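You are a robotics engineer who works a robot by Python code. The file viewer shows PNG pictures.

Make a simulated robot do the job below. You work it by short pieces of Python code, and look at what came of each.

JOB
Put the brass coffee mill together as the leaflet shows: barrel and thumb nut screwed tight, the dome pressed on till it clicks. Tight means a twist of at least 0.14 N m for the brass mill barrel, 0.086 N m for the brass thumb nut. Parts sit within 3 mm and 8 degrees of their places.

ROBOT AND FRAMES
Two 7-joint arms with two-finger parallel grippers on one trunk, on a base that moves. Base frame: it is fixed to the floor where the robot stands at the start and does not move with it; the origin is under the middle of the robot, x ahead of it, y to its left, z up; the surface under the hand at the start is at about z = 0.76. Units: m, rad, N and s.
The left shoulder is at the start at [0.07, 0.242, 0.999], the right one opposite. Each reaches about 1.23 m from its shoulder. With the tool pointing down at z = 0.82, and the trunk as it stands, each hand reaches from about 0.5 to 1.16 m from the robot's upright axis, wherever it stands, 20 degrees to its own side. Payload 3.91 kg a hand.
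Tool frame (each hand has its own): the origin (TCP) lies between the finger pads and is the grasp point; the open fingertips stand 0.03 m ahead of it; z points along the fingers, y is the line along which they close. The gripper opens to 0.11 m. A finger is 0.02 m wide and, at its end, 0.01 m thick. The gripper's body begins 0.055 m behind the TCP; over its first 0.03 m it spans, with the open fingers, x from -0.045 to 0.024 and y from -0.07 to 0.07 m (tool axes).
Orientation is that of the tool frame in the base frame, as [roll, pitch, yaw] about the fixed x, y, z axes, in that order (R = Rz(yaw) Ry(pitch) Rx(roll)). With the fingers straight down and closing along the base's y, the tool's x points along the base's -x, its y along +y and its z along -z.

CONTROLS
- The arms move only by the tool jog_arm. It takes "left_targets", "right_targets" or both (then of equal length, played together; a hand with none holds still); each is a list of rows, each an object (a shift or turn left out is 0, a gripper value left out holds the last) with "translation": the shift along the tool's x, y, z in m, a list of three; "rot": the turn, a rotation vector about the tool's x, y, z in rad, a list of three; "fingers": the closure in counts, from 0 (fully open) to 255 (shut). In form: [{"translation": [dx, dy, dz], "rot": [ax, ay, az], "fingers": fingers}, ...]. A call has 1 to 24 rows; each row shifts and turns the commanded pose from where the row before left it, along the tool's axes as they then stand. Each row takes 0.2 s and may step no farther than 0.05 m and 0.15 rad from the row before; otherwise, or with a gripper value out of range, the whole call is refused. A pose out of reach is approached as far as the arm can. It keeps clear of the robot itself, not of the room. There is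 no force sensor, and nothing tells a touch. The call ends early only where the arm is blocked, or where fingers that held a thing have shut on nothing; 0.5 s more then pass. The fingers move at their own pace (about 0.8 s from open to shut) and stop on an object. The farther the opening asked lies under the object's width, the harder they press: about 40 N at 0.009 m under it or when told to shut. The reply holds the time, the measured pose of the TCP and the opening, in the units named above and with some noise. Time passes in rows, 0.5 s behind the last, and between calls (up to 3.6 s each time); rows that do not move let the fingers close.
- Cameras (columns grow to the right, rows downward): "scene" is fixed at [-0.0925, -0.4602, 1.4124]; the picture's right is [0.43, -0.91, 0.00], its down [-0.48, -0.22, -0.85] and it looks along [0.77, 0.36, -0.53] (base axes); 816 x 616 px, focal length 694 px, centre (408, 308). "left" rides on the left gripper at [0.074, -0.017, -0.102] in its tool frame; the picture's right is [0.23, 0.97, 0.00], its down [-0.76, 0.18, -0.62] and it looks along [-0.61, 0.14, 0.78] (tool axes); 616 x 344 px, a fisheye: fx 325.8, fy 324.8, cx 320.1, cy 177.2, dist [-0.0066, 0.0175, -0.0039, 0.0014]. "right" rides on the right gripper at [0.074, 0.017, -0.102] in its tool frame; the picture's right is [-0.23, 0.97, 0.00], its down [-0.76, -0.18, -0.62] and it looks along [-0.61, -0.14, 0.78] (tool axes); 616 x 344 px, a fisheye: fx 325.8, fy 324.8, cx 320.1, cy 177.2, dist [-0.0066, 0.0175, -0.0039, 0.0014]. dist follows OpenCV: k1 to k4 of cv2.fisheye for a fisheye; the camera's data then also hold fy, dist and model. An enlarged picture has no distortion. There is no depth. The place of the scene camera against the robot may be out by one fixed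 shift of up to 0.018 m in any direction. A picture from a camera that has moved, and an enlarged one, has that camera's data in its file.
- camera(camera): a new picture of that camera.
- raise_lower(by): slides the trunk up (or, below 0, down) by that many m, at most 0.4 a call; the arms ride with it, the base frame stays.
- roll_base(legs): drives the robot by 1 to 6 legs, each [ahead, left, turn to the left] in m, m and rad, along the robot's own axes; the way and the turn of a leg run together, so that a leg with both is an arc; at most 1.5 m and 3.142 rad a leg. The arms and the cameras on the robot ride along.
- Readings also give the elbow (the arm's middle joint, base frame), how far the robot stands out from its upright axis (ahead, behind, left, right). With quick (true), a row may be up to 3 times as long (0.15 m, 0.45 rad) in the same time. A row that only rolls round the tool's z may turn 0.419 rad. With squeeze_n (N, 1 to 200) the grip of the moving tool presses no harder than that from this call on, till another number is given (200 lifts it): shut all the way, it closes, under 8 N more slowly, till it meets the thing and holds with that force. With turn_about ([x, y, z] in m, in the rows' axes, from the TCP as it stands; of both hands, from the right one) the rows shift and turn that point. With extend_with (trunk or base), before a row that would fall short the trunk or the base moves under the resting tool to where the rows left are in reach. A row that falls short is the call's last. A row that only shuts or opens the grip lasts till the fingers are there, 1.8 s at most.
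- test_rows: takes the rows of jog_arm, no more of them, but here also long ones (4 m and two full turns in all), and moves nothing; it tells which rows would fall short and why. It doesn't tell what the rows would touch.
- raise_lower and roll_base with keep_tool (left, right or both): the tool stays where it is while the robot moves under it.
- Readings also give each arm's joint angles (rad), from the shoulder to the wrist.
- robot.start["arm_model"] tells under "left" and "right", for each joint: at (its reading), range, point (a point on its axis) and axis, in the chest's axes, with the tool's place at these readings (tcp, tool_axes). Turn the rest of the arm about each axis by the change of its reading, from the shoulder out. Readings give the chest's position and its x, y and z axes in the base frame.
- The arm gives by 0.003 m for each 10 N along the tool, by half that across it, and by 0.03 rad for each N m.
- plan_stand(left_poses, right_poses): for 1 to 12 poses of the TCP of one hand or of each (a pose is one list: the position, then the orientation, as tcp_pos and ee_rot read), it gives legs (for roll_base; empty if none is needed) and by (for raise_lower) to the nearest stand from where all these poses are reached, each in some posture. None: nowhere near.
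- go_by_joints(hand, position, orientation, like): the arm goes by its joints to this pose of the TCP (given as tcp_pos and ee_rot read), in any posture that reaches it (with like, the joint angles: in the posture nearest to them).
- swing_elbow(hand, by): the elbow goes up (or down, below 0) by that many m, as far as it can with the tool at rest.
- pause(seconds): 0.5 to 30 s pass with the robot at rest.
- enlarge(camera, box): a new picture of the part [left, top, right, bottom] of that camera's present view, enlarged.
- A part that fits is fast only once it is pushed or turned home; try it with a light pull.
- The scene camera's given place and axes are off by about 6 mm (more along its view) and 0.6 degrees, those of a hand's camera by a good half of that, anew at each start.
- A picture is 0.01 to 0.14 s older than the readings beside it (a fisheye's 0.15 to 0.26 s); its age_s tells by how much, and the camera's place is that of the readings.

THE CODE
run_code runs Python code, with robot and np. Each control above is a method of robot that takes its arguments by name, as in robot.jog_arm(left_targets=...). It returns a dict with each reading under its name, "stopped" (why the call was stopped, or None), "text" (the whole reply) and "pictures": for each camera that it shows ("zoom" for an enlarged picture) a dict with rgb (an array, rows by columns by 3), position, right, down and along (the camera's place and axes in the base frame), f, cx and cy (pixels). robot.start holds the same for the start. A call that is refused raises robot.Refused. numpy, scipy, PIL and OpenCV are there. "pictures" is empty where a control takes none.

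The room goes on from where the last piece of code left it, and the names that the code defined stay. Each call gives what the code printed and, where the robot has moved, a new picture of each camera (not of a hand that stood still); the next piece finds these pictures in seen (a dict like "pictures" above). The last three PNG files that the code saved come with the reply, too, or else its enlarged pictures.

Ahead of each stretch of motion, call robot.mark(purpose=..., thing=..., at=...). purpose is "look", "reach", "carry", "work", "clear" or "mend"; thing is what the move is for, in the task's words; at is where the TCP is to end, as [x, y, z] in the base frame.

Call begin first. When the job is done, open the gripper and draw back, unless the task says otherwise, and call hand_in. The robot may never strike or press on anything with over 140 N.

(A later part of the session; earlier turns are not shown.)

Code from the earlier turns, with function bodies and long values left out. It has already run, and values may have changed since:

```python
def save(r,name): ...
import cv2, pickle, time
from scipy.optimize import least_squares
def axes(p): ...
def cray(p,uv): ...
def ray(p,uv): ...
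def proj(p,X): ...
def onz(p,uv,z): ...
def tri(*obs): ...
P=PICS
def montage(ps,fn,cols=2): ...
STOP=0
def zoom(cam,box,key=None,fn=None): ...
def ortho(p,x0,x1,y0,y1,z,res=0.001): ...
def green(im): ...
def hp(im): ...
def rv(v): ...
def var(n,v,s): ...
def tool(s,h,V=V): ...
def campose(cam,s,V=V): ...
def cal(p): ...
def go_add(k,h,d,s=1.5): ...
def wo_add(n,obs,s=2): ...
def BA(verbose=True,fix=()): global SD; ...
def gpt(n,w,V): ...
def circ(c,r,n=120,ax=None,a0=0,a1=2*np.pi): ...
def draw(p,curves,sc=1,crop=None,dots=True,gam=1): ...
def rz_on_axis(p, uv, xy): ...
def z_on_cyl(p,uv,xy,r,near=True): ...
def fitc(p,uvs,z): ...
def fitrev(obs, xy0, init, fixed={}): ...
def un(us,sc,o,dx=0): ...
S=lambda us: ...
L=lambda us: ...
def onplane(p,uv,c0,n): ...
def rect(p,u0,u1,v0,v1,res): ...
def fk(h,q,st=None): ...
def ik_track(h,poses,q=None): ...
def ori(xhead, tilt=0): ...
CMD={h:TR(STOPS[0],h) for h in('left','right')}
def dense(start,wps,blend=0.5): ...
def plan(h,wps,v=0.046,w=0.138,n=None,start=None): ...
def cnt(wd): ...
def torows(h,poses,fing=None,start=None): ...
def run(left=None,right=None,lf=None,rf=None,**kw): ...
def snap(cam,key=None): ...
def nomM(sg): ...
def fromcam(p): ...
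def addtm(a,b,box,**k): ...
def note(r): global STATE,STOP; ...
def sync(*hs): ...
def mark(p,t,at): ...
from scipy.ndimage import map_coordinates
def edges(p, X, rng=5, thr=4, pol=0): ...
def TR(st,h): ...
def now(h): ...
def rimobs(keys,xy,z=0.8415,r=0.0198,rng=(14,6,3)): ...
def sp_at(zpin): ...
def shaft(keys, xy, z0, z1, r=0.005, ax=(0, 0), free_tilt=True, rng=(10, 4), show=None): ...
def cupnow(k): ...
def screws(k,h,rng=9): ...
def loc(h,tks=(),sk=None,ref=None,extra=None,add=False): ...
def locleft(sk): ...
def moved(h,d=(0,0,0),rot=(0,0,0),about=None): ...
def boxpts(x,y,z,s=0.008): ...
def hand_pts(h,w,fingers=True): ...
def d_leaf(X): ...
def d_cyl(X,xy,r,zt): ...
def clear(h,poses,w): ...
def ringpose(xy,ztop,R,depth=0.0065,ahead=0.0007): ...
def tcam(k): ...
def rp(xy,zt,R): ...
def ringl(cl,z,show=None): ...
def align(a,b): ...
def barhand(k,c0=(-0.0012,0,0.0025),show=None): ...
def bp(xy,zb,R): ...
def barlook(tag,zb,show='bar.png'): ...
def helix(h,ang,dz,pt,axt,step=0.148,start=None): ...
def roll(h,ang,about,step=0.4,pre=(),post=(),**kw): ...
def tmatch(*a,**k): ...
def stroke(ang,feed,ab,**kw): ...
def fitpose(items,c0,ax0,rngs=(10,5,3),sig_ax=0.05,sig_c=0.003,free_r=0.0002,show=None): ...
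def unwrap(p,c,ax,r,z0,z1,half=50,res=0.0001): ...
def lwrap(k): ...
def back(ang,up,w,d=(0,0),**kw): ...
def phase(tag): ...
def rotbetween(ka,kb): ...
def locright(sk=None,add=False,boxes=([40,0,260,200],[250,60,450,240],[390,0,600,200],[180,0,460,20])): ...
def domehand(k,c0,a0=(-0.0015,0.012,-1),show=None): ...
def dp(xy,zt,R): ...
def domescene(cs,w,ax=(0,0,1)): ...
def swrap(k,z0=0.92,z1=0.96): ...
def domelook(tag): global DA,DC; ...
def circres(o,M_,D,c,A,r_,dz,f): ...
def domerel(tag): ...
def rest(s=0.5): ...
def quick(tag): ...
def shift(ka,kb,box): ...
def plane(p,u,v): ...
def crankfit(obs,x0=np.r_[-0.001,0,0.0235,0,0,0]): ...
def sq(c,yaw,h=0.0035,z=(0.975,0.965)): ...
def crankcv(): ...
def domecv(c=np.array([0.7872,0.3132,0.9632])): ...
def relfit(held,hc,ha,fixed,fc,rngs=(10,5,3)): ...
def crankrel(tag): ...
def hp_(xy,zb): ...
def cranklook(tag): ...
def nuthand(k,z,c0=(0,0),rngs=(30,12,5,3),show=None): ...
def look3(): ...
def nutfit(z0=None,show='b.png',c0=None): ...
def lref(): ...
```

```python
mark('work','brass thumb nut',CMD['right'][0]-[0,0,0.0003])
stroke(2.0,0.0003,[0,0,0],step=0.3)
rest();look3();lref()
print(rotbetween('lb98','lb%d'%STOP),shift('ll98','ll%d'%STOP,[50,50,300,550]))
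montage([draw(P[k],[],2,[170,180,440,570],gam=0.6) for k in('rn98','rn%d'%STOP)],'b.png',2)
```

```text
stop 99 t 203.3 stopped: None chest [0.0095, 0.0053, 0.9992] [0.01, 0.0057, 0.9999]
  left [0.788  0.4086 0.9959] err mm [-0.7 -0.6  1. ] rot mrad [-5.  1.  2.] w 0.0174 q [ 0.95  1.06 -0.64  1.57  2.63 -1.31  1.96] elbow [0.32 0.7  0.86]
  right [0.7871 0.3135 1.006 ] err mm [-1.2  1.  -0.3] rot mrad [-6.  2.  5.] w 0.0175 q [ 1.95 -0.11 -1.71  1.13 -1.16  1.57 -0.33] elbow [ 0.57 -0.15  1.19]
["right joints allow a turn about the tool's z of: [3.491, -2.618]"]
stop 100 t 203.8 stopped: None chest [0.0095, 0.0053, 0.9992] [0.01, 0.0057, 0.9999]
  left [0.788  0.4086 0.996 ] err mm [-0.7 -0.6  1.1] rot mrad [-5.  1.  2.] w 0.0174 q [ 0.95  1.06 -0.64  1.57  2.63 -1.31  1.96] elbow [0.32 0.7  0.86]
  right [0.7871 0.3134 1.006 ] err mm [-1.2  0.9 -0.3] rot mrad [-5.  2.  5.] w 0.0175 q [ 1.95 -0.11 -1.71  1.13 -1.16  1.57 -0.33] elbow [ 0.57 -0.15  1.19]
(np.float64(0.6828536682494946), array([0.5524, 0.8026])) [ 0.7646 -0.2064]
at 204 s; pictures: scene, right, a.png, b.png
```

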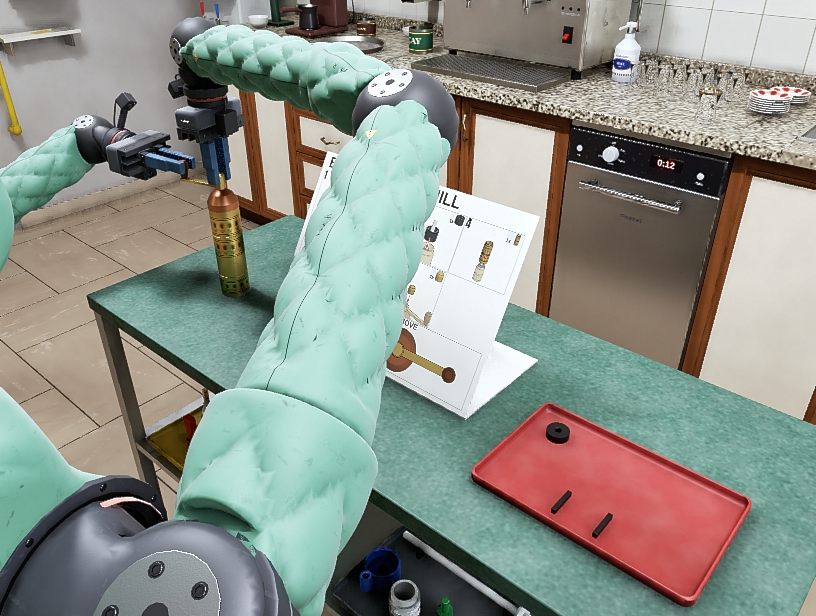

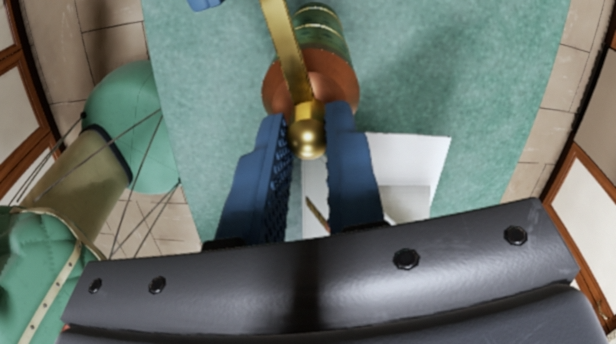

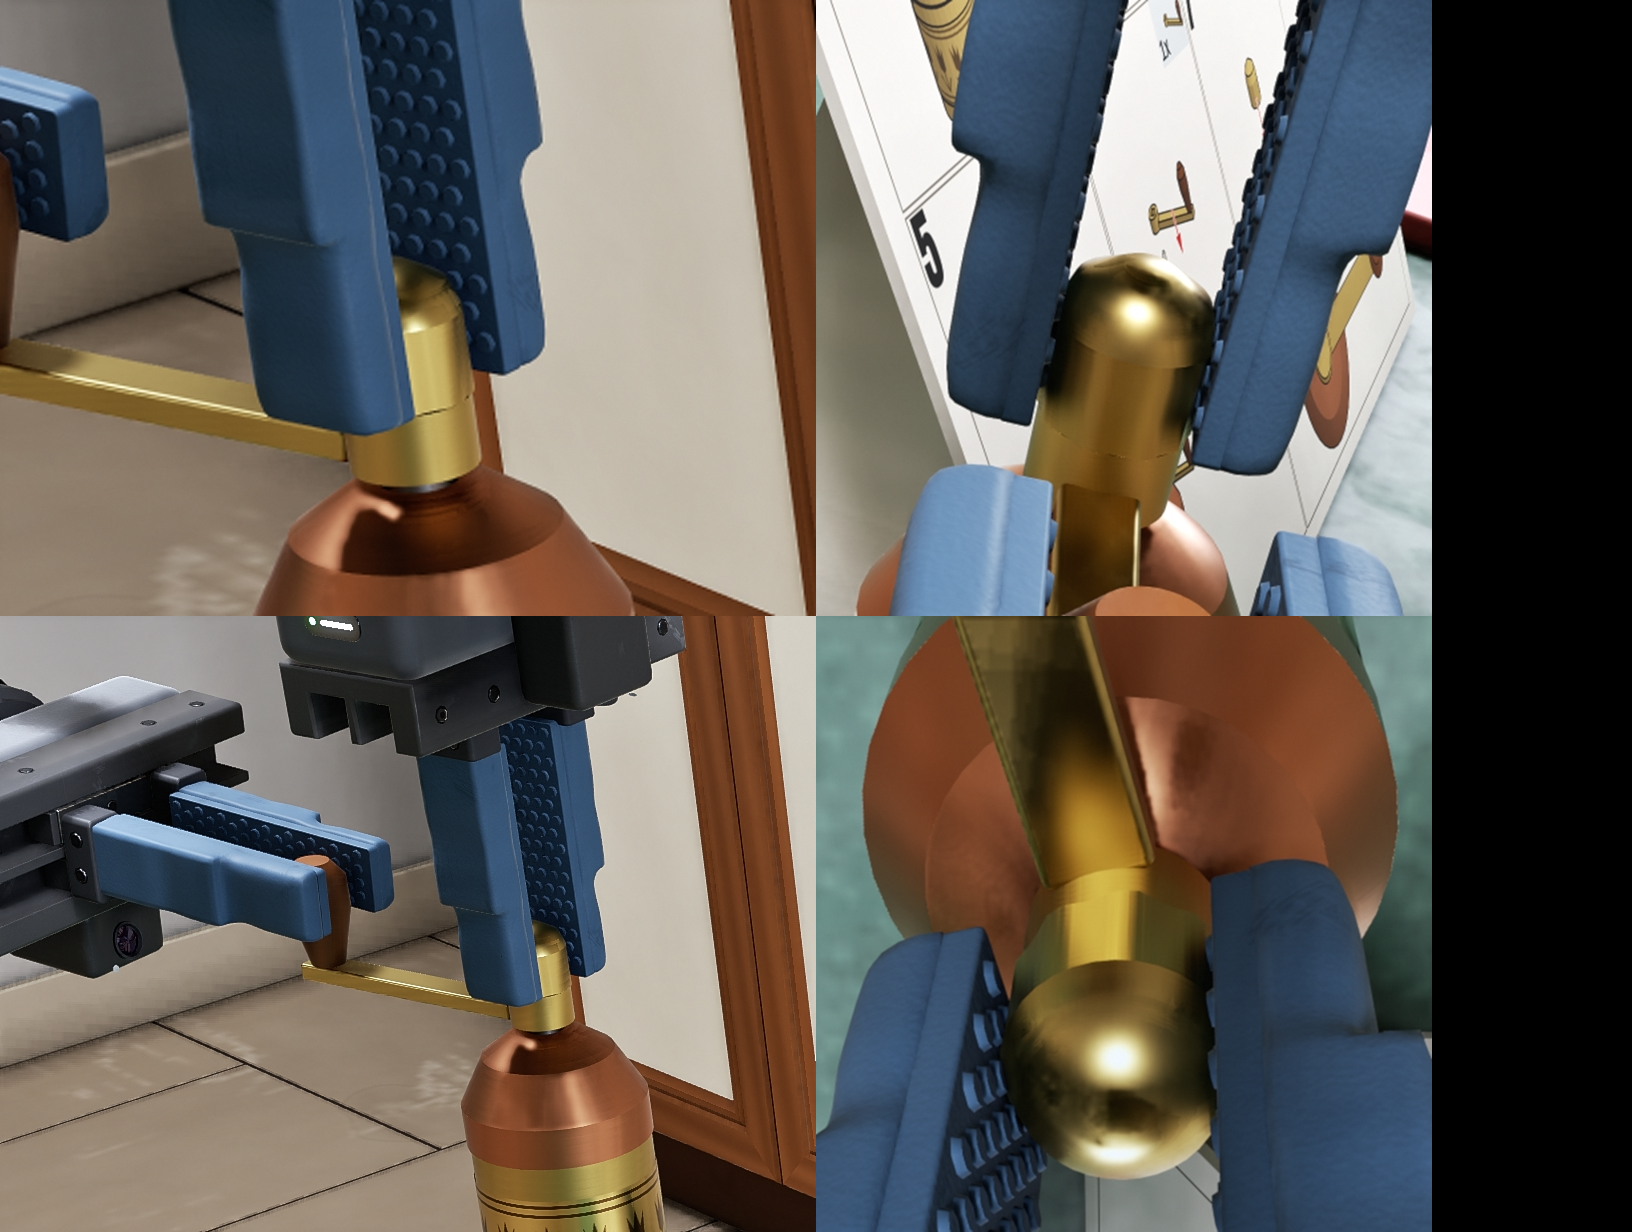

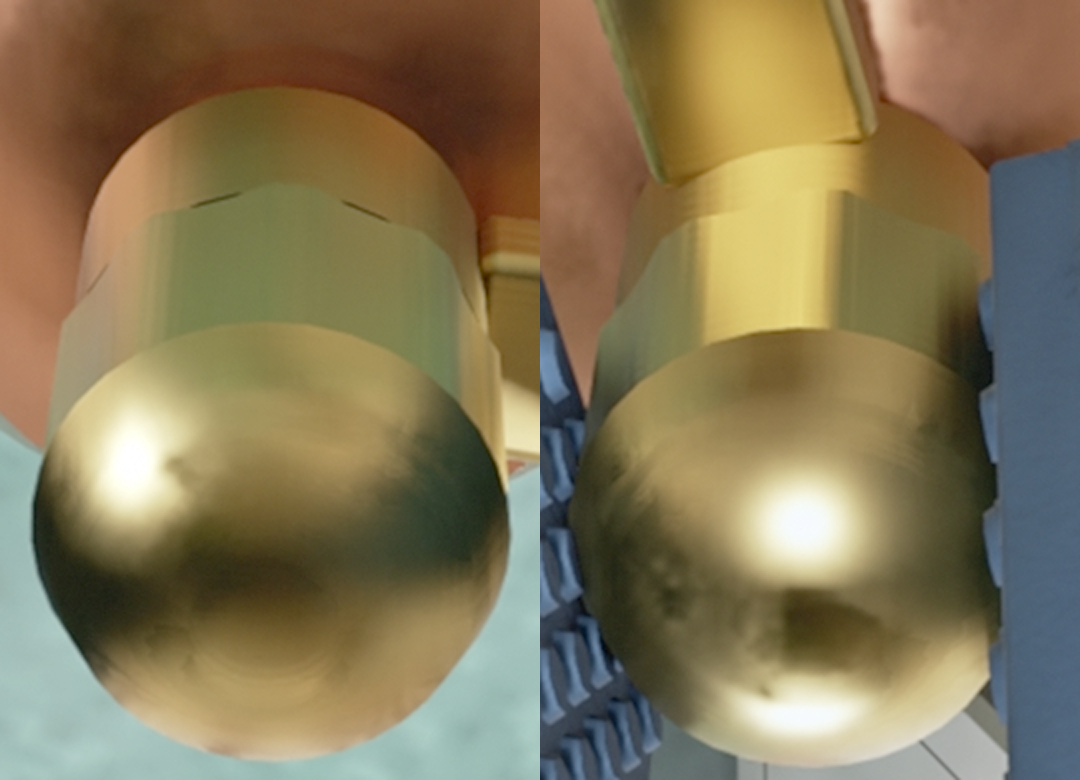

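```python
print('left hand px',shift('sl98','sl100',[50,50,500,450]))
mark('work','brass thumb nut',CMD['right'][0])
roll('right',0.95,[0,0,0],step=0.2)
rest();look3();lref()
print(rotbetween('lb98','lb%d'%STOP),shift('ll98','ll%d'%STOP,[50,50,300,550]),'left hand px',shift('sl98','sl%d'%STOP,[50,50,500,450]))
montage([draw(P[k],[],2,[170,180,440,570],gam=0.6) for k in('rn98','rn100','rn%d'%STOP)],'b.png',3)
```

```text
left hand px [-2.5665 -0.9843]
stop 101 t 205.3 stopped: None chest [0.0094, 0.0054, 0.9992] [0.0099, 0.0058, 0.9999]
  left [0.7869 0.4085 0.9962] err mm [-1.8 -0.7  1.3] rot mrad [-5.  2.  1.] w 0.0174 q [ 0.95  1.06 -0.64  1.57  2.63 -1.31  1.96] elbow [0.32 0.7  0.86]
  right [0.7874 0.3124 1.0065] err mm [-0.9 -0.1  0.3] rot mrad [-2.  3.  1.] w 0.0175 q [ 2.01 -0.12 -1.81  1.13 -1.06  1.51  0.6 ] elbow [ 0.56 -0.15  1.22]
["right joints allow a turn about the tool's z of: [2.618, -3.665]"]
stop 102 t 205.8 stopped: None chest [0.0095, 0.0054, 0.9992] [0.0101, 0.0058, 0.9999]
  left [0.7869 0.4082 0.9961] err mm [-1.8 -1.   1.2] rot mrad [-5.  3.  1.] w 0.0174 q [ 0.95  1.06 -0.64  1.57  2.63 -1.31  1.96] elbow [0.32 0.7  0.86]
  right [0.7872 0.312  1.0065] err mm [-1.1 -0.5  0.3] rot mrad [-1.  3.  4.] w 0.0175 q [ 2.01 -0.12 -1.81  1.13 -1.06  1.51  0.59] elbow [ 0.56 -0.14  1.22]
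(np.float64(-0.23989706457028248), array([-0.3222, -0.1494])) [-0.288   0.5202] left hand px [0.7468 0.4986]
at 206 s; pictures: scene, right, a.png, b.png
```

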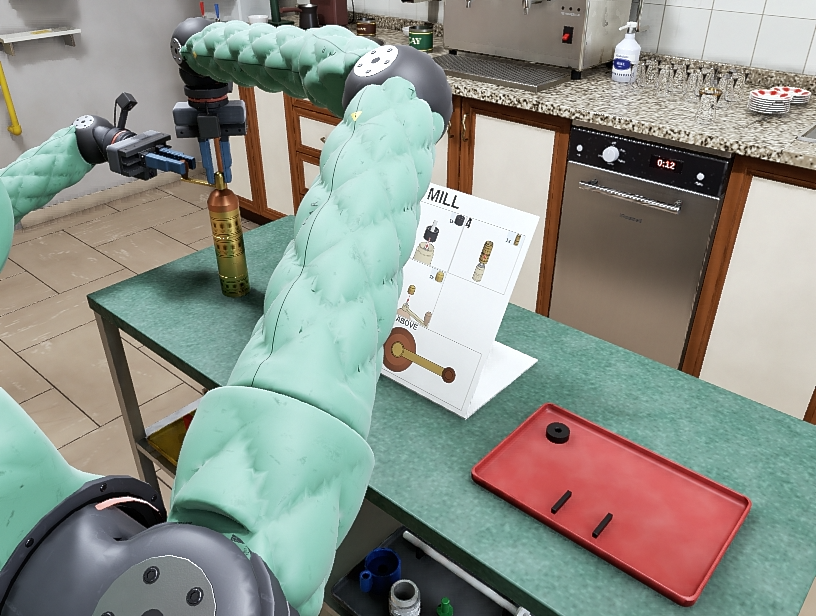

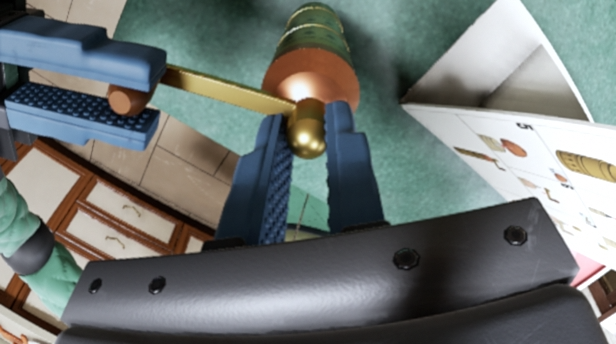

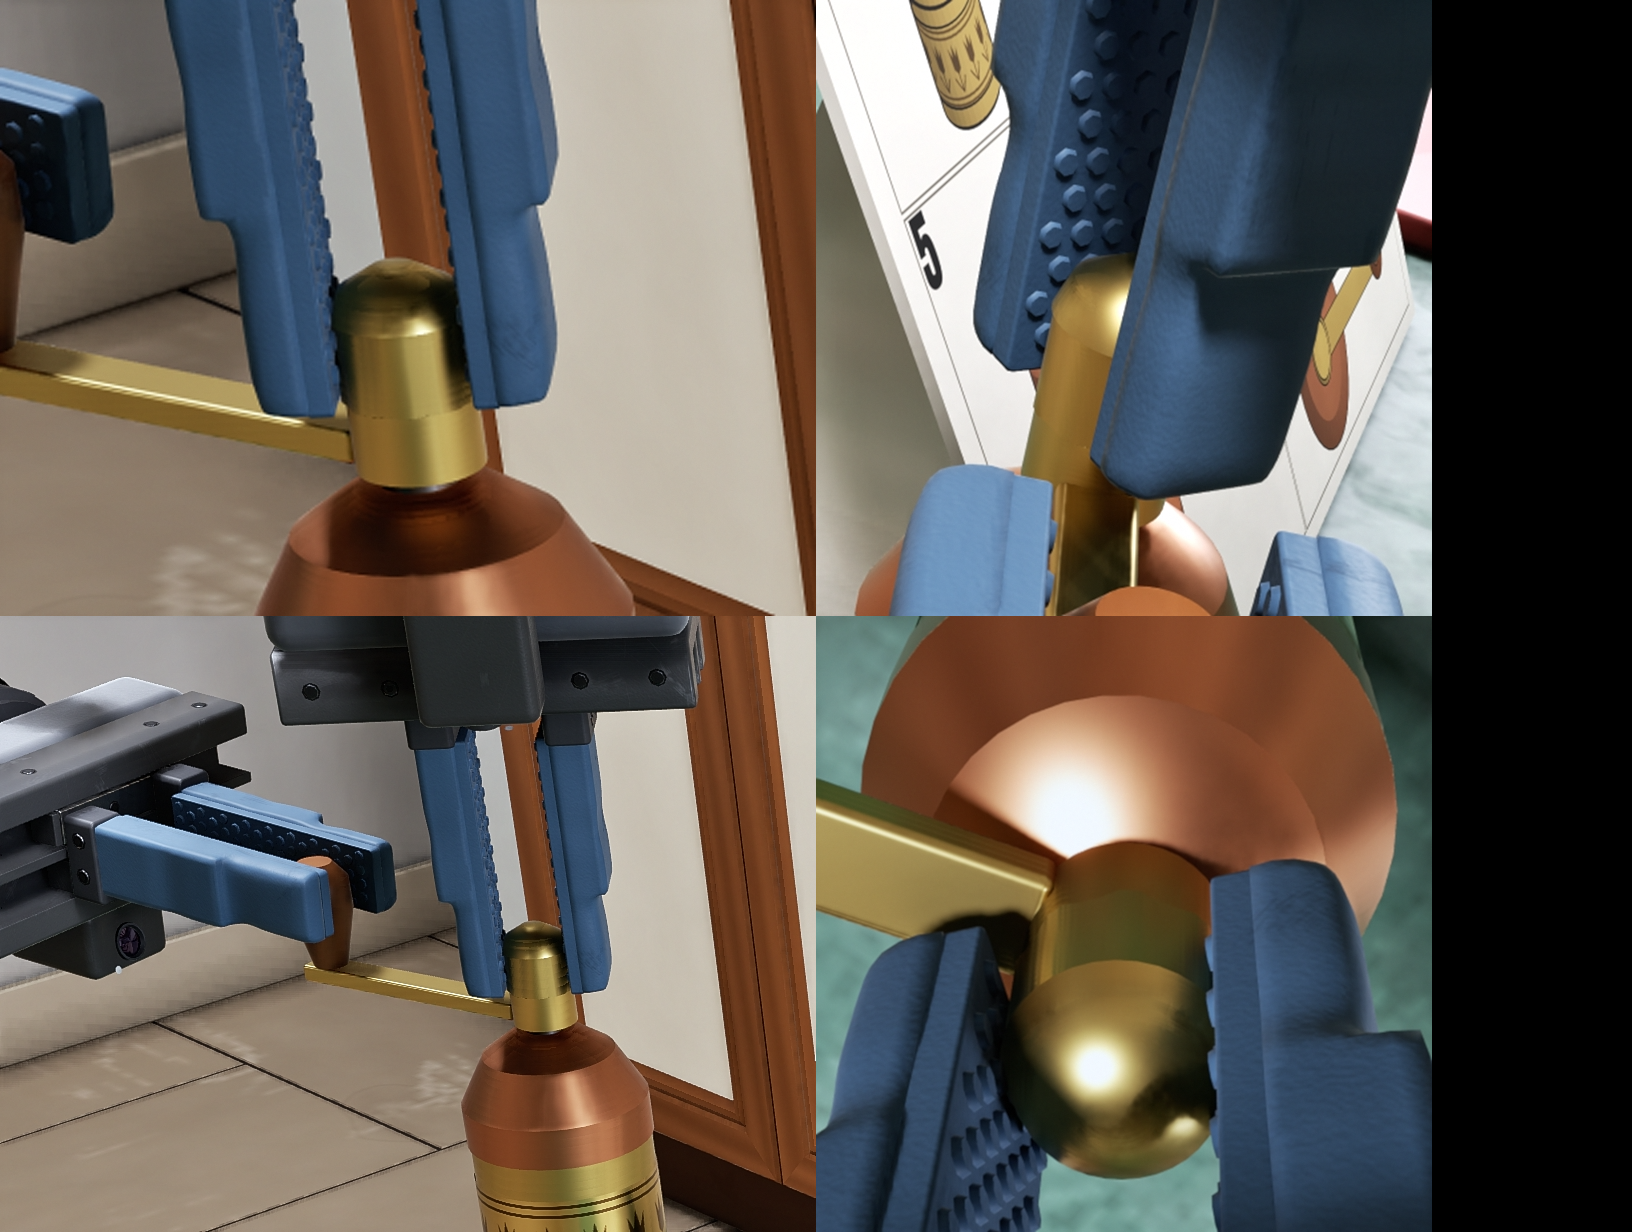

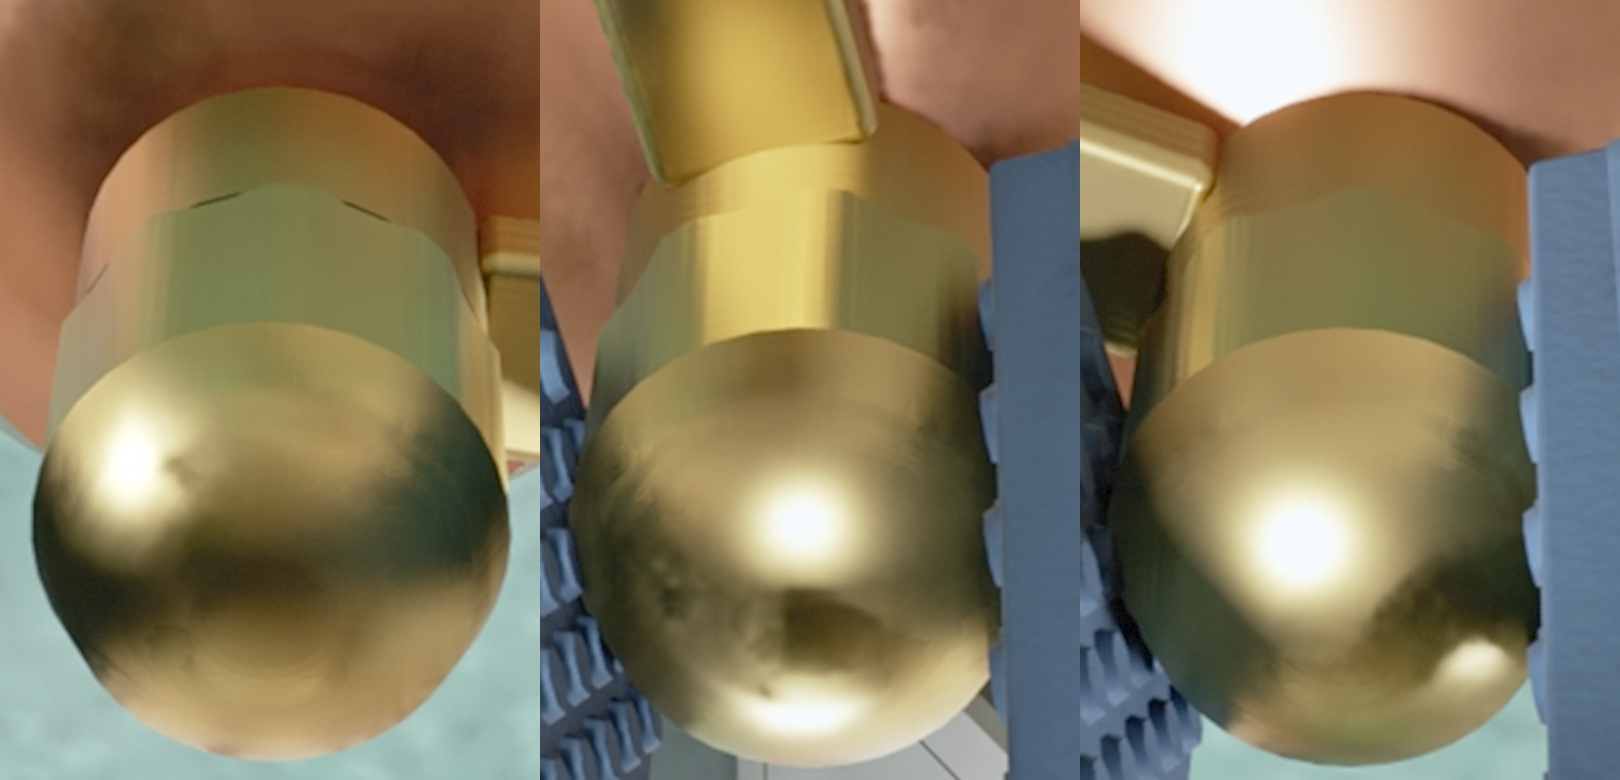

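```python
mark('work','brass thumb nut',CMD['right'][0])
roll('right',1.6,[0,0,0],step=0.23)
rest();look3();lref()
print(rotbetween('lb98','lb%d'%STOP),shift('ll98','ll%d'%STOP,[50,50,300,550]),'left hand px',shift('sl98','sl%d'%STOP,[50,50,500,450]))
montage([draw(P[k],[],2,[170,180,440,570],gam=0.6) for k in('rn98','rn102','rn%d'%STOP)],'b.png',3)
```

```text
stop 103 t 207.5 stopped: None chest [0.0094, 0.0055, 0.9982] [0.0099, 0.0059, 0.9999]
  left [0.787  0.4081 0.9962] err mm [-1.7 -1.1  1.3] rot mrad [-5.  2.  4.] w 0.0174 q [ 0.95  1.06 -0.64  1.57  2.63 -1.31  1.96] elbow [0.32 0.71 0.86]
  right [0.7867 0.3127 1.0062] err mm [-1.6  0.2 -0.1] rot mrad [3. 4. 4.] w 0.0175 q [ 2.13 -0.16 -2.01  1.14 -0.84  1.39  2.11] elbow [ 0.53 -0.12  1.27]
["right joints allow a turn about the tool's z of: [1.047, -5.236]"]
stop 104 t 208.0 stopped: None chest [0.0095, 0.0055, 0.9982] [0.01, 0.0059, 0.9999]
  left [0.787  0.4081 0.9962] err mm [-1.7 -1.1  1.3] rot mrad [-6.  2.  4.] w 0.0174 q [ 0.95  1.06 -0.64  1.57  2.63 -1.31  1.96] elbow [0.32 0.71 0.86]
  right [0.7869 0.3128 1.0062] err mm [-1.4  0.3 -0.1] rot mrad [3. 4. 5.] w 0.0175 q [ 2.13 -0.16 -2.01  1.14 -0.84  1.39  2.11] elbow [ 0.53 -0.12  1.27]
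(np.float64(0.5172934687041608), array([0.4711, 0.5816])) [0.6363 1.0265] left hand px [1.0675 0.3759]
at 208 s; pictures: scene, right, a.png, b.png
```

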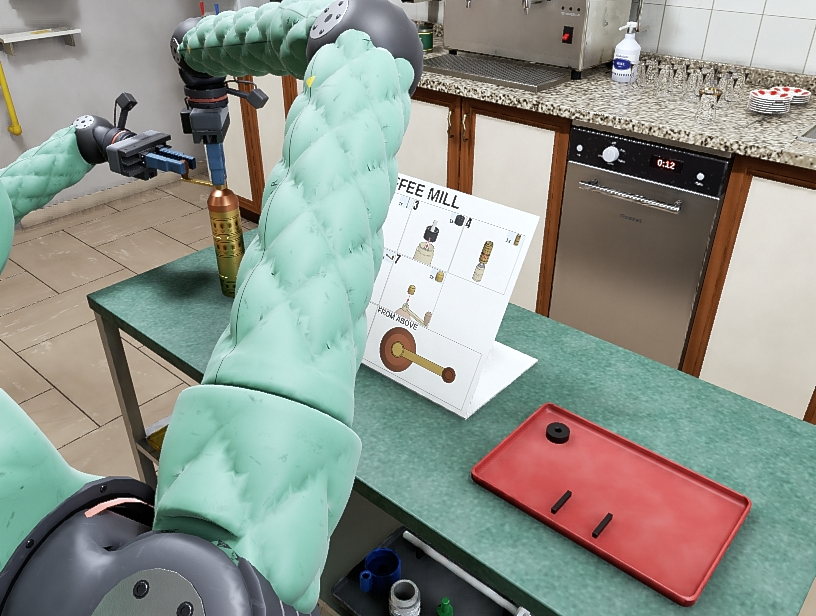

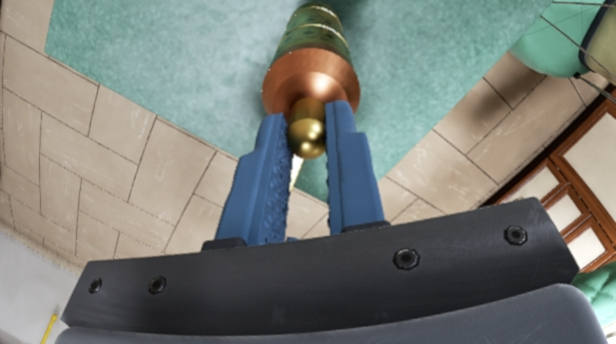

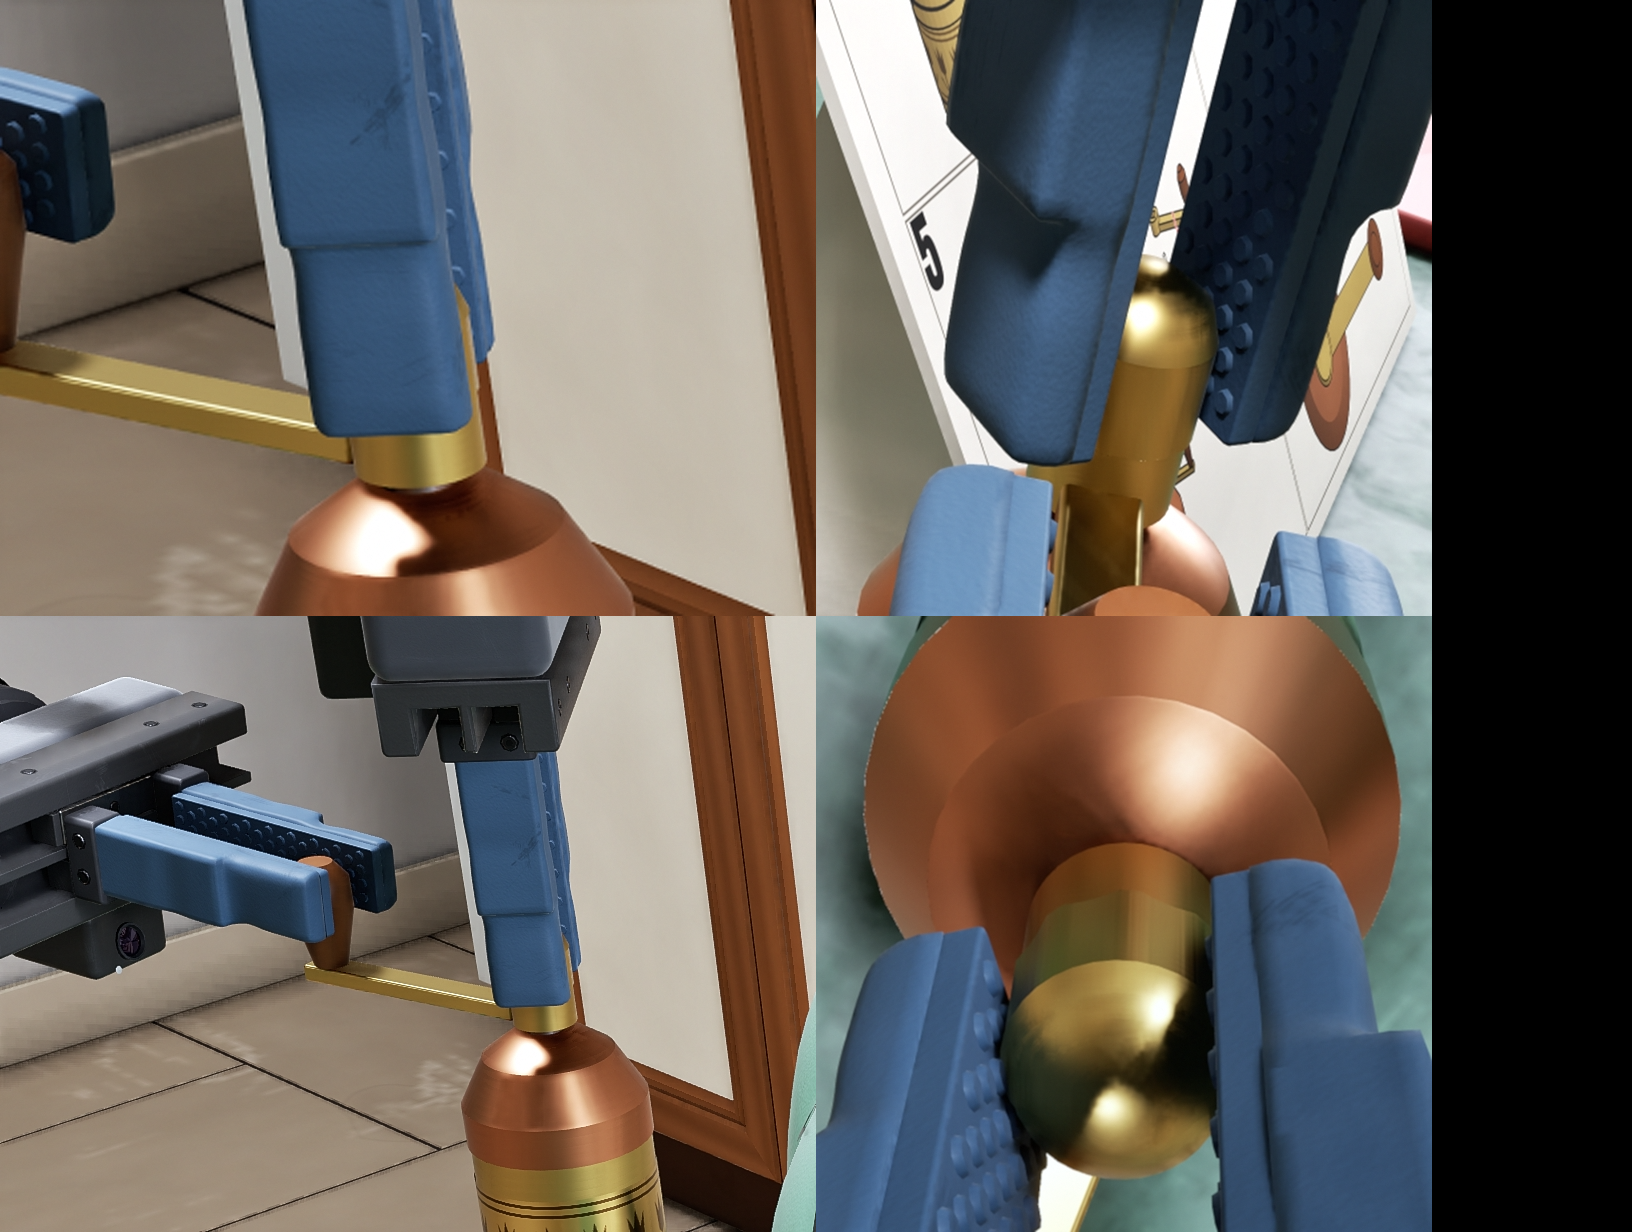

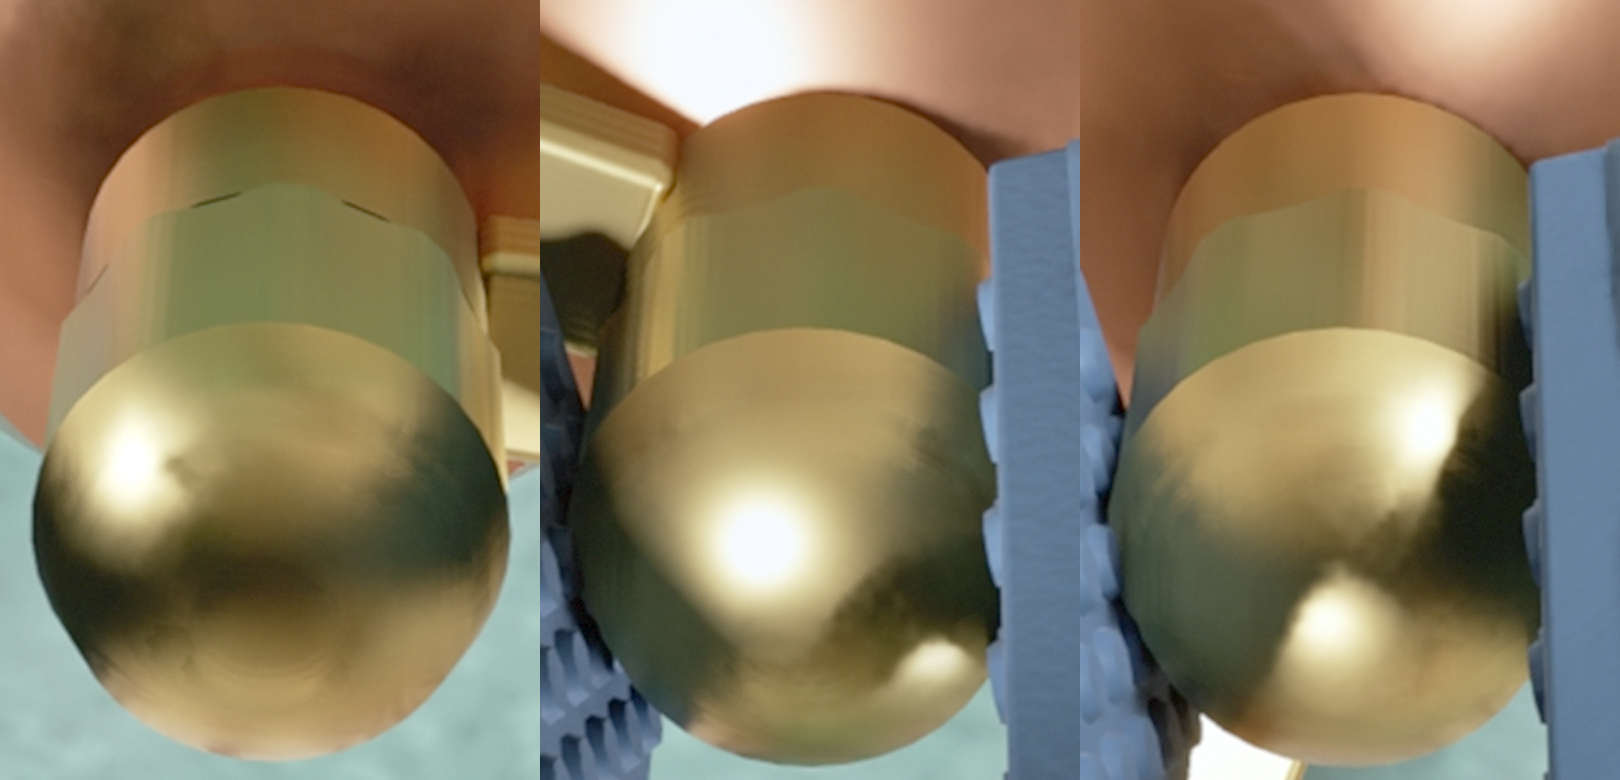

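```python
montage([draw(P[k],[],2.2,[200,220,430,540],gam=0.7) for k in('ln88','ln96','ln100','ln104')],'a.png',4)
montage([draw(P[k],[],2.2,[300,230,520,510],gam=0.8) for k in('sn90','sn92','sn98','sn102')],'b.png',4)
```

```text
at 208 s; pictures: b.png
```

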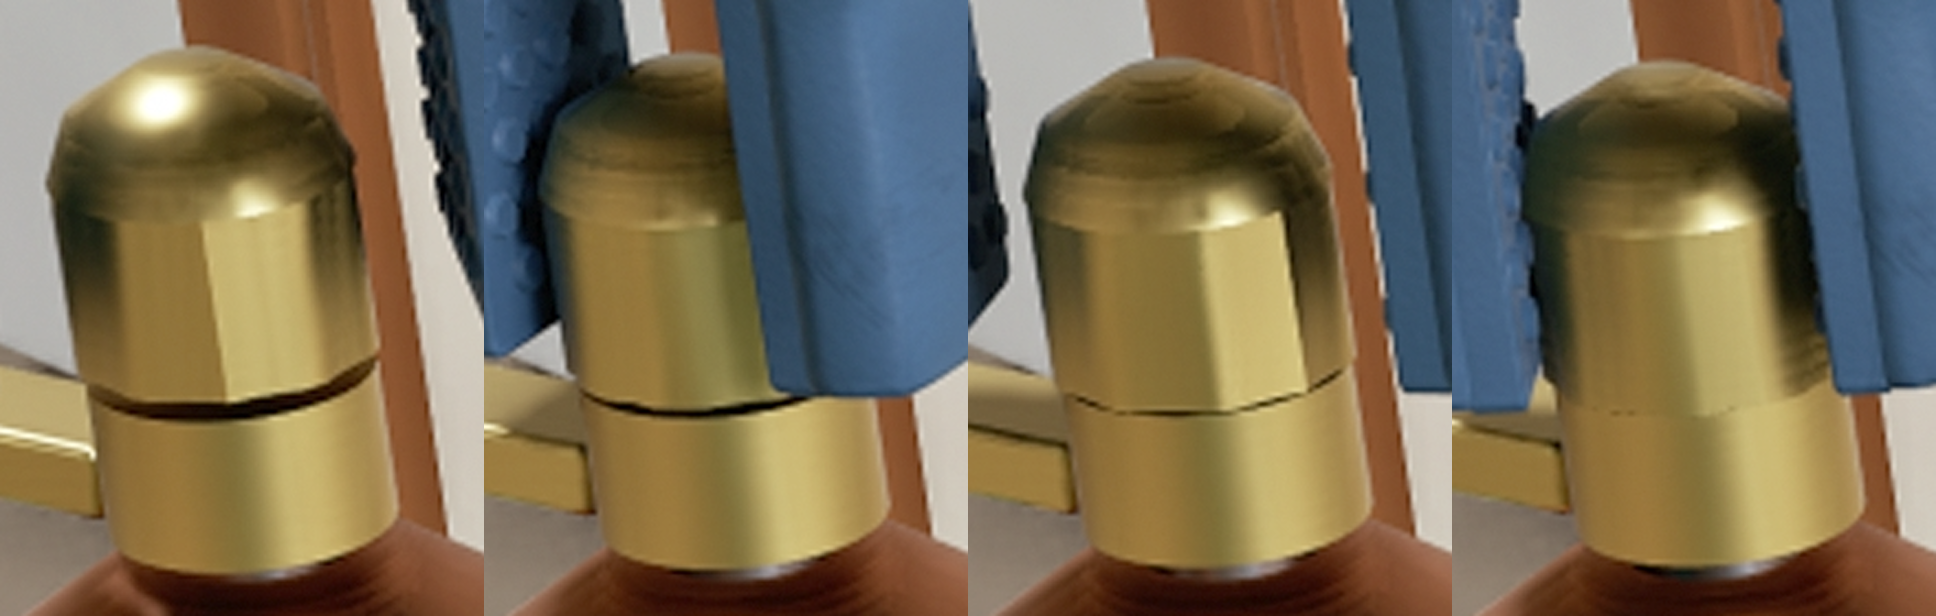

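View /workdir/runs/start0/a.png

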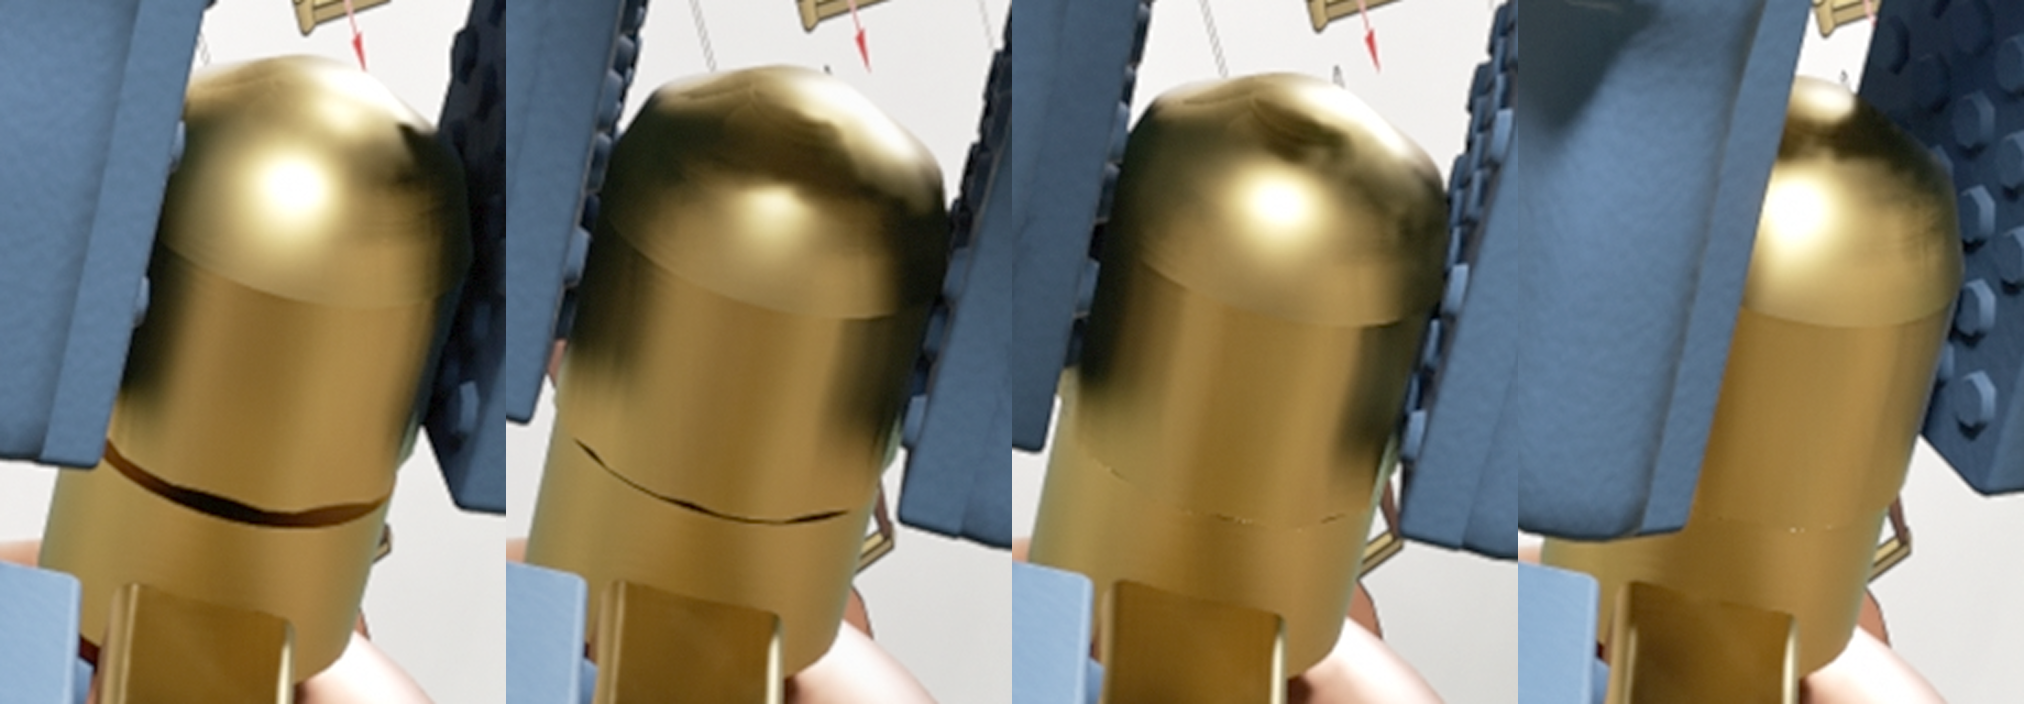

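```python
ANG={83:5.3,86:10.6,88:15.9,90:15.9,92:19.7,94:20.4,96:21.5,98:21.5,100:23.5,102:24.45,104:26.05}
def zfit(p,c,r,a0,a1,rng=0.0012):
    im=cv2.GaussianBlur(p['rgb'].astype(np.float32),(0,0),1.0)
    zs=np.arange(-rng,rng,0.00002);A=[]
    for z in zs:
        u=proj(p,circ(np.array(c)+[0,0,z],r,40,None,np.radians(a0),np.radians(a1)))
        A.append(np.array([map_coordinates(im[...,k],[u[:,1],u[:,0]],order=1) for k in range(3)]))
    A=np.array(A);g=np.linalg.norm(np.gradient(A,axis=0),axis=1).mean(1);g=cv2.GaussianBlur(g[:,None],(1,0),sigmaX=0.1,sigmaY=5).ravel()
    return (c[2]+zs[g.argmax()])*1e3
for s in (83,86,90,92,96,98,100,102):
    p=cal('sn%d'%s);a=(205,235) if s not in(96,100) else (240,265)
    zn=zfit(p,[0.7872,0.313,0.9905-ANG[s]/6283],0.0094,*a);zh=zfit(p,[0.7872,0.313,0.9652],0.009,*a,rng=0.0007)
    print('scene',s,ANG[s],round(zn,2),round(zh,2),'diff',round(zn-zh,2),'pred',round(-ANG[s]/6.283,2))
for s in (83,86,88,90,96,100,104):
    p=dict(P['ln%d'%s],stop=90);p=cal(p);a=(60,100) if s in(83,86,90) else (108,135)
    zn=zfit(p,[0.7874,0.313,0.9905-ANG[s]/6283],0.0094,*a,rng=0.0016)
    print('left',s,ANG[s],round(zn,2),'bg',shift('ln90','ln%d'%s,[20,100,120,400]).round(2),'pred',round(-ANG[s]/6.283,2))
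```

```text
scene 83 5.3 990.12 964.5 diff 25.62 pred -0.84
scene 86 10.6 989.29 964.5 diff 24.79 pred -1.69
scene 90 15.9 988.51 964.5 diff 24.01 pred -2.53
scene 92 19.7 988.04 964.5 diff 23.54 pred -3.14
scene 96 21.5 987.92 965.34 diff 22.58 pred -3.42
scene 98 21.5 987.72 964.5 diff 23.22 pred -3.42
scene 100 23.5 987.94 965.66 diff 22.28 pred -3.74
scene 102 24.45 987.41 965.4 diff 22.01 pred -3.89
left 83 5.3 989.14 bg [ 0.43 -0.64] pred -0.84
left 86 10.6 988.43 bg [ 0.37 -0.68] pred -1.69
left 88 15.9 986.91 bg [0.25 0.26] pred -2.53
left 90 15.9 987.41 bg [-0.  0.] pred -2.53
left 96 21.5 986.34 bg [-1.18 -1.28] pred -3.42
left 100 23.5 985.9 bg [ 0.77 -1.29] pred -3.74
left 104 26.05 985.87 bg [0.87 1.43] pred -4.15
at 208 s; pictures: none, as the robot has not moved
```

```python
def lgive(s0,s1,show=None):
    D0=[];D1=[];Z=[];vis=[]
    for pre in('lb','ll'):
        a,b=P[pre+str(s0)],P[pre+str(s1)];ca=cal(a);M=axes(ca)
        ga,gb=[cv2.cvtColor(x['rgb'],cv2.COLOR_RGB2GRAY).astype(np.float32) for x in(a,b)]
        def nrm(g): l=np.log(g+8);h=cv2.GaussianBlur(l,(0,0),1.2)-cv2.GaussianBlur(l,(0,0),7);return np.clip(128+110*np.tanh(h*6),0,255).astype(np.uint8)
        ga,gb=nrm(ga),nrm(gb)
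        mask=np.full(ga.shape,255,np.uint8)
        for x in(a,b):
            r_=cv2.GaussianBlur(x['rgb'],(0,0),2).astype(int);blue=(r_[...,2]>r_[...,1]+8)&(r_[...,2]>r_[...,0]+20)
            mask[cv2.dilate(blue.astype(np.uint8),np.ones((51,51),np.uint8))>0]=0
        mask[:20]=0;mask[-20:]=0;mask[:,:20]=0;mask[:,-20:]=0
        p0=cv2.goodFeaturesToTrack(ga,500,0.004,12,mask=mask,blockSize=15);p1,st,er=cv2.calcOpticalFlowPyrLK(ga,gb,p0,None,winSize=(31,31),maxLevel=1,criteria=(3,50,0.001))
        ok=st.ravel()>0;p0=p0[ok,0];p1=p1[ok,0]
        da=cray(a,p0)@M.T;db=cray(b,p1)@M.T;da/=np.linalg.norm(da,axis=1)[:,None];db/=np.linalg.norm(db,axis=1)[:,None]
        sm=cv2.GaussianBlur(a['rgb'],(0,0),3).astype(int);green=((sm[...,1]>sm[...,0]+15)).astype(np.uint8)
        gin=cv2.erode(green,np.ones((31,31),np.uint8));gout=cv2.dilate(green,np.ones((35,35),np.uint8))
        for u,x,y in zip(p0,da,db):
            i,j=int(u[1]),int(u[0])
            if gin[i,j]: z=(0.76-ca['position'][2])/x[2]
            elif pre=='lb' and not gout[i,j]: z=min(1.5,-ca['position'][2]/min(x[2],-0.01))
            else: continue
            D0.append(x);D1.append(y);Z.append(z)
    D0,D1,Z=map(np.array,(D0,D1,Z));o=ca['position'];X=o+D0*Z[:,None];K=np.array([0.7878,0.392,0.994])
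    def f(x):
        Y=(X-K-x[:3])@rv(x[3:])+K-o;Y/=np.linalg.norm(Y,axis=1)[:,None];return ((Y-D1)/1e-4).ravel()
    s=least_squares(f,np.zeros(6),x_scale=1e-4,loss='cauchy',f_scale=1)
    print(s0,s1,'knob shift mm',(s.x[:3]*1e3).round(3),'rot mrad',(s.x[3:]*1e3).round(2),'n',(Z<1).sum(),(Z>=1).sum(),'mad',np.median(np.abs(s.fun)).round(2))
    return s.x
for s in (88,90,92,94,96,100,102,104): lgive(98,s)
montage([P['lb104'],P['ll104']],'a.png')
```

```text
98 88 knob shift mm [0.127 0.206 0.01 ] rot mrad [-0.76 -0.01  0.16] n 284 226 mad 0.19
98 90 knob shift mm [0.02  0.008 0.032] rot mrad [-0.12 -0.08  0.31] n 284 226 mad 0.17
98 92 knob shift mm [-0.028 -0.028 -0.081] rot mrad [ 0.06  0.3  -0.57] n 284 227 mad 0.18
98 94 knob shift mm [ 0.127 -0.076 -0.016] rot mrad [-0.65  0.11  0.04] n 284 226 mad 0.18
98 96 knob shift mm [ 0.032  0.248 -0.004] rot mrad [ 0.04  0.3  -0.74] n 284 227 mad 0.18
98 100 knob shift mm [0.111 0.737 0.095] rot mrad [-0.07 -0.02  0.36] n 284 226 mad 0.21
98 102 knob shift mm [ 0.084 -0.203 -0.054] rot mrad [-0.48  0.19 -0.15] n 284 226 mad 0.18
98 104 knob shift mm [ 0.213 -0.307  0.022] rot mrad [-0.66  0.14  0.62] n 284 226 mad 0.19
at 208 s; pictures: a.png
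```

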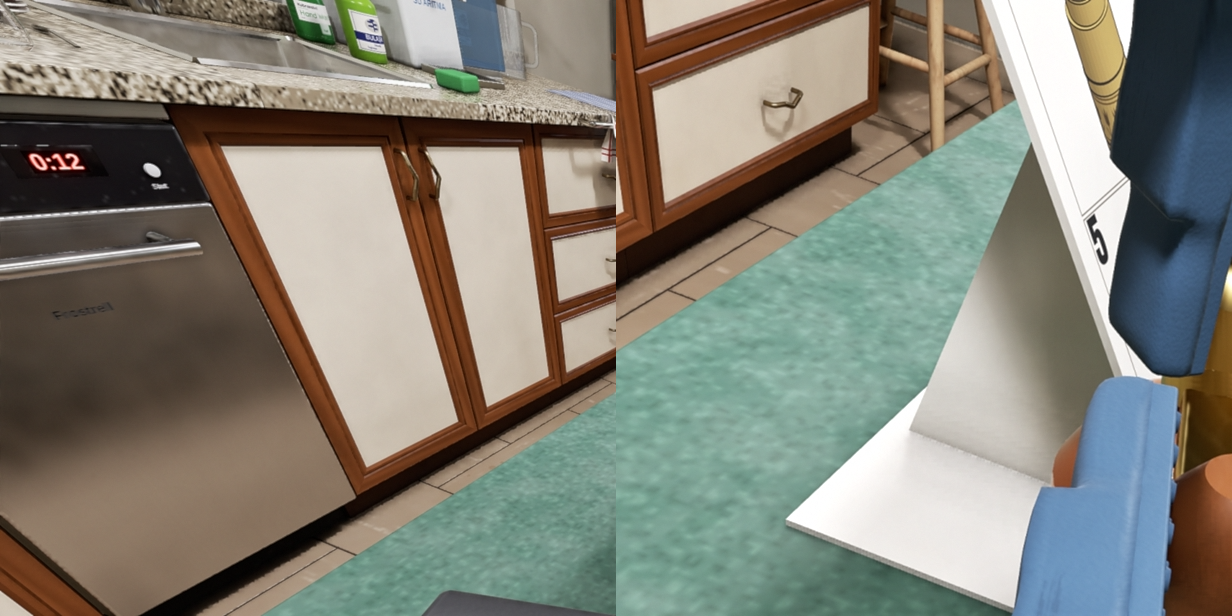

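```python
def rref():
    s=str(STOP);zoom('right',[0,0,200,230],'rb'+s);zoom('right',[420,0,615,200],'rc'+s);zoom('right',[275,85,345,135],'rf'+s)
rref()
mark('work','brass thumb nut',CMD['right'][0])
roll('right',0.24,[0,0,0],step=0.12)
rest();look3();lref();rref()
lgive(98,STOP)
montage([draw(P[k],[],1,None,gam=0.6) for k in('rf104','rf%d'%STOP)],'b.png',2)
```

```text
stop 105 t 208.8 stopped: None chest [0.0093, 0.0057, 0.9982] [0.0098, 0.0062, 0.9999]
  left [0.7872 0.4085 0.9959] err mm [-1.5 -0.7  1. ] rot mrad [-6.  2.  3.] w 0.0174 q [ 0.95  1.06 -0.64  1.57  2.63 -1.31  1.96] elbow [0.32 0.71 0.86]
  right [0.7863 0.3136 1.0057] err mm [-2.   1.1 -0.6] rot mrad [-1.  1.  5.] w 0.0175 q [ 2.16 -0.18 -2.06  1.14 -0.78  1.36  2.33] elbow [ 0.52 -0.12  1.28]
["right joints allow a turn about the tool's z of: [0.873, -5.411]"]
stop 106 t 209.3 stopped: None chest [0.0094, 0.0055, 0.9983] [0.0099, 0.0059, 0.9999]
  left [0.7871 0.4082 0.996 ] err mm [-1.6 -1.   1.1] rot mrad [-5.  2.  4.] w 0.0174 q [ 0.95  1.06 -0.64  1.57  2.63 -1.31  1.96] elbow [0.32 0.71 0.86]
  right [0.7865 0.3133 1.0057] err mm [-1.8  0.8 -0.6] rot mrad [-2.  1.  5.] w 0.0175 q [ 2.16 -0.18 -2.06  1.14 -0.78  1.36  2.33] elbow [ 0.52 -0.11  1.28]
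98 106 knob shift mm [ 0.409 -0.352 -0.155] rot mrad [0.19 0.02 1.51] n 284 225 mad 0.17
at 209 s; pictures: scene, right, a.png, b.png
```

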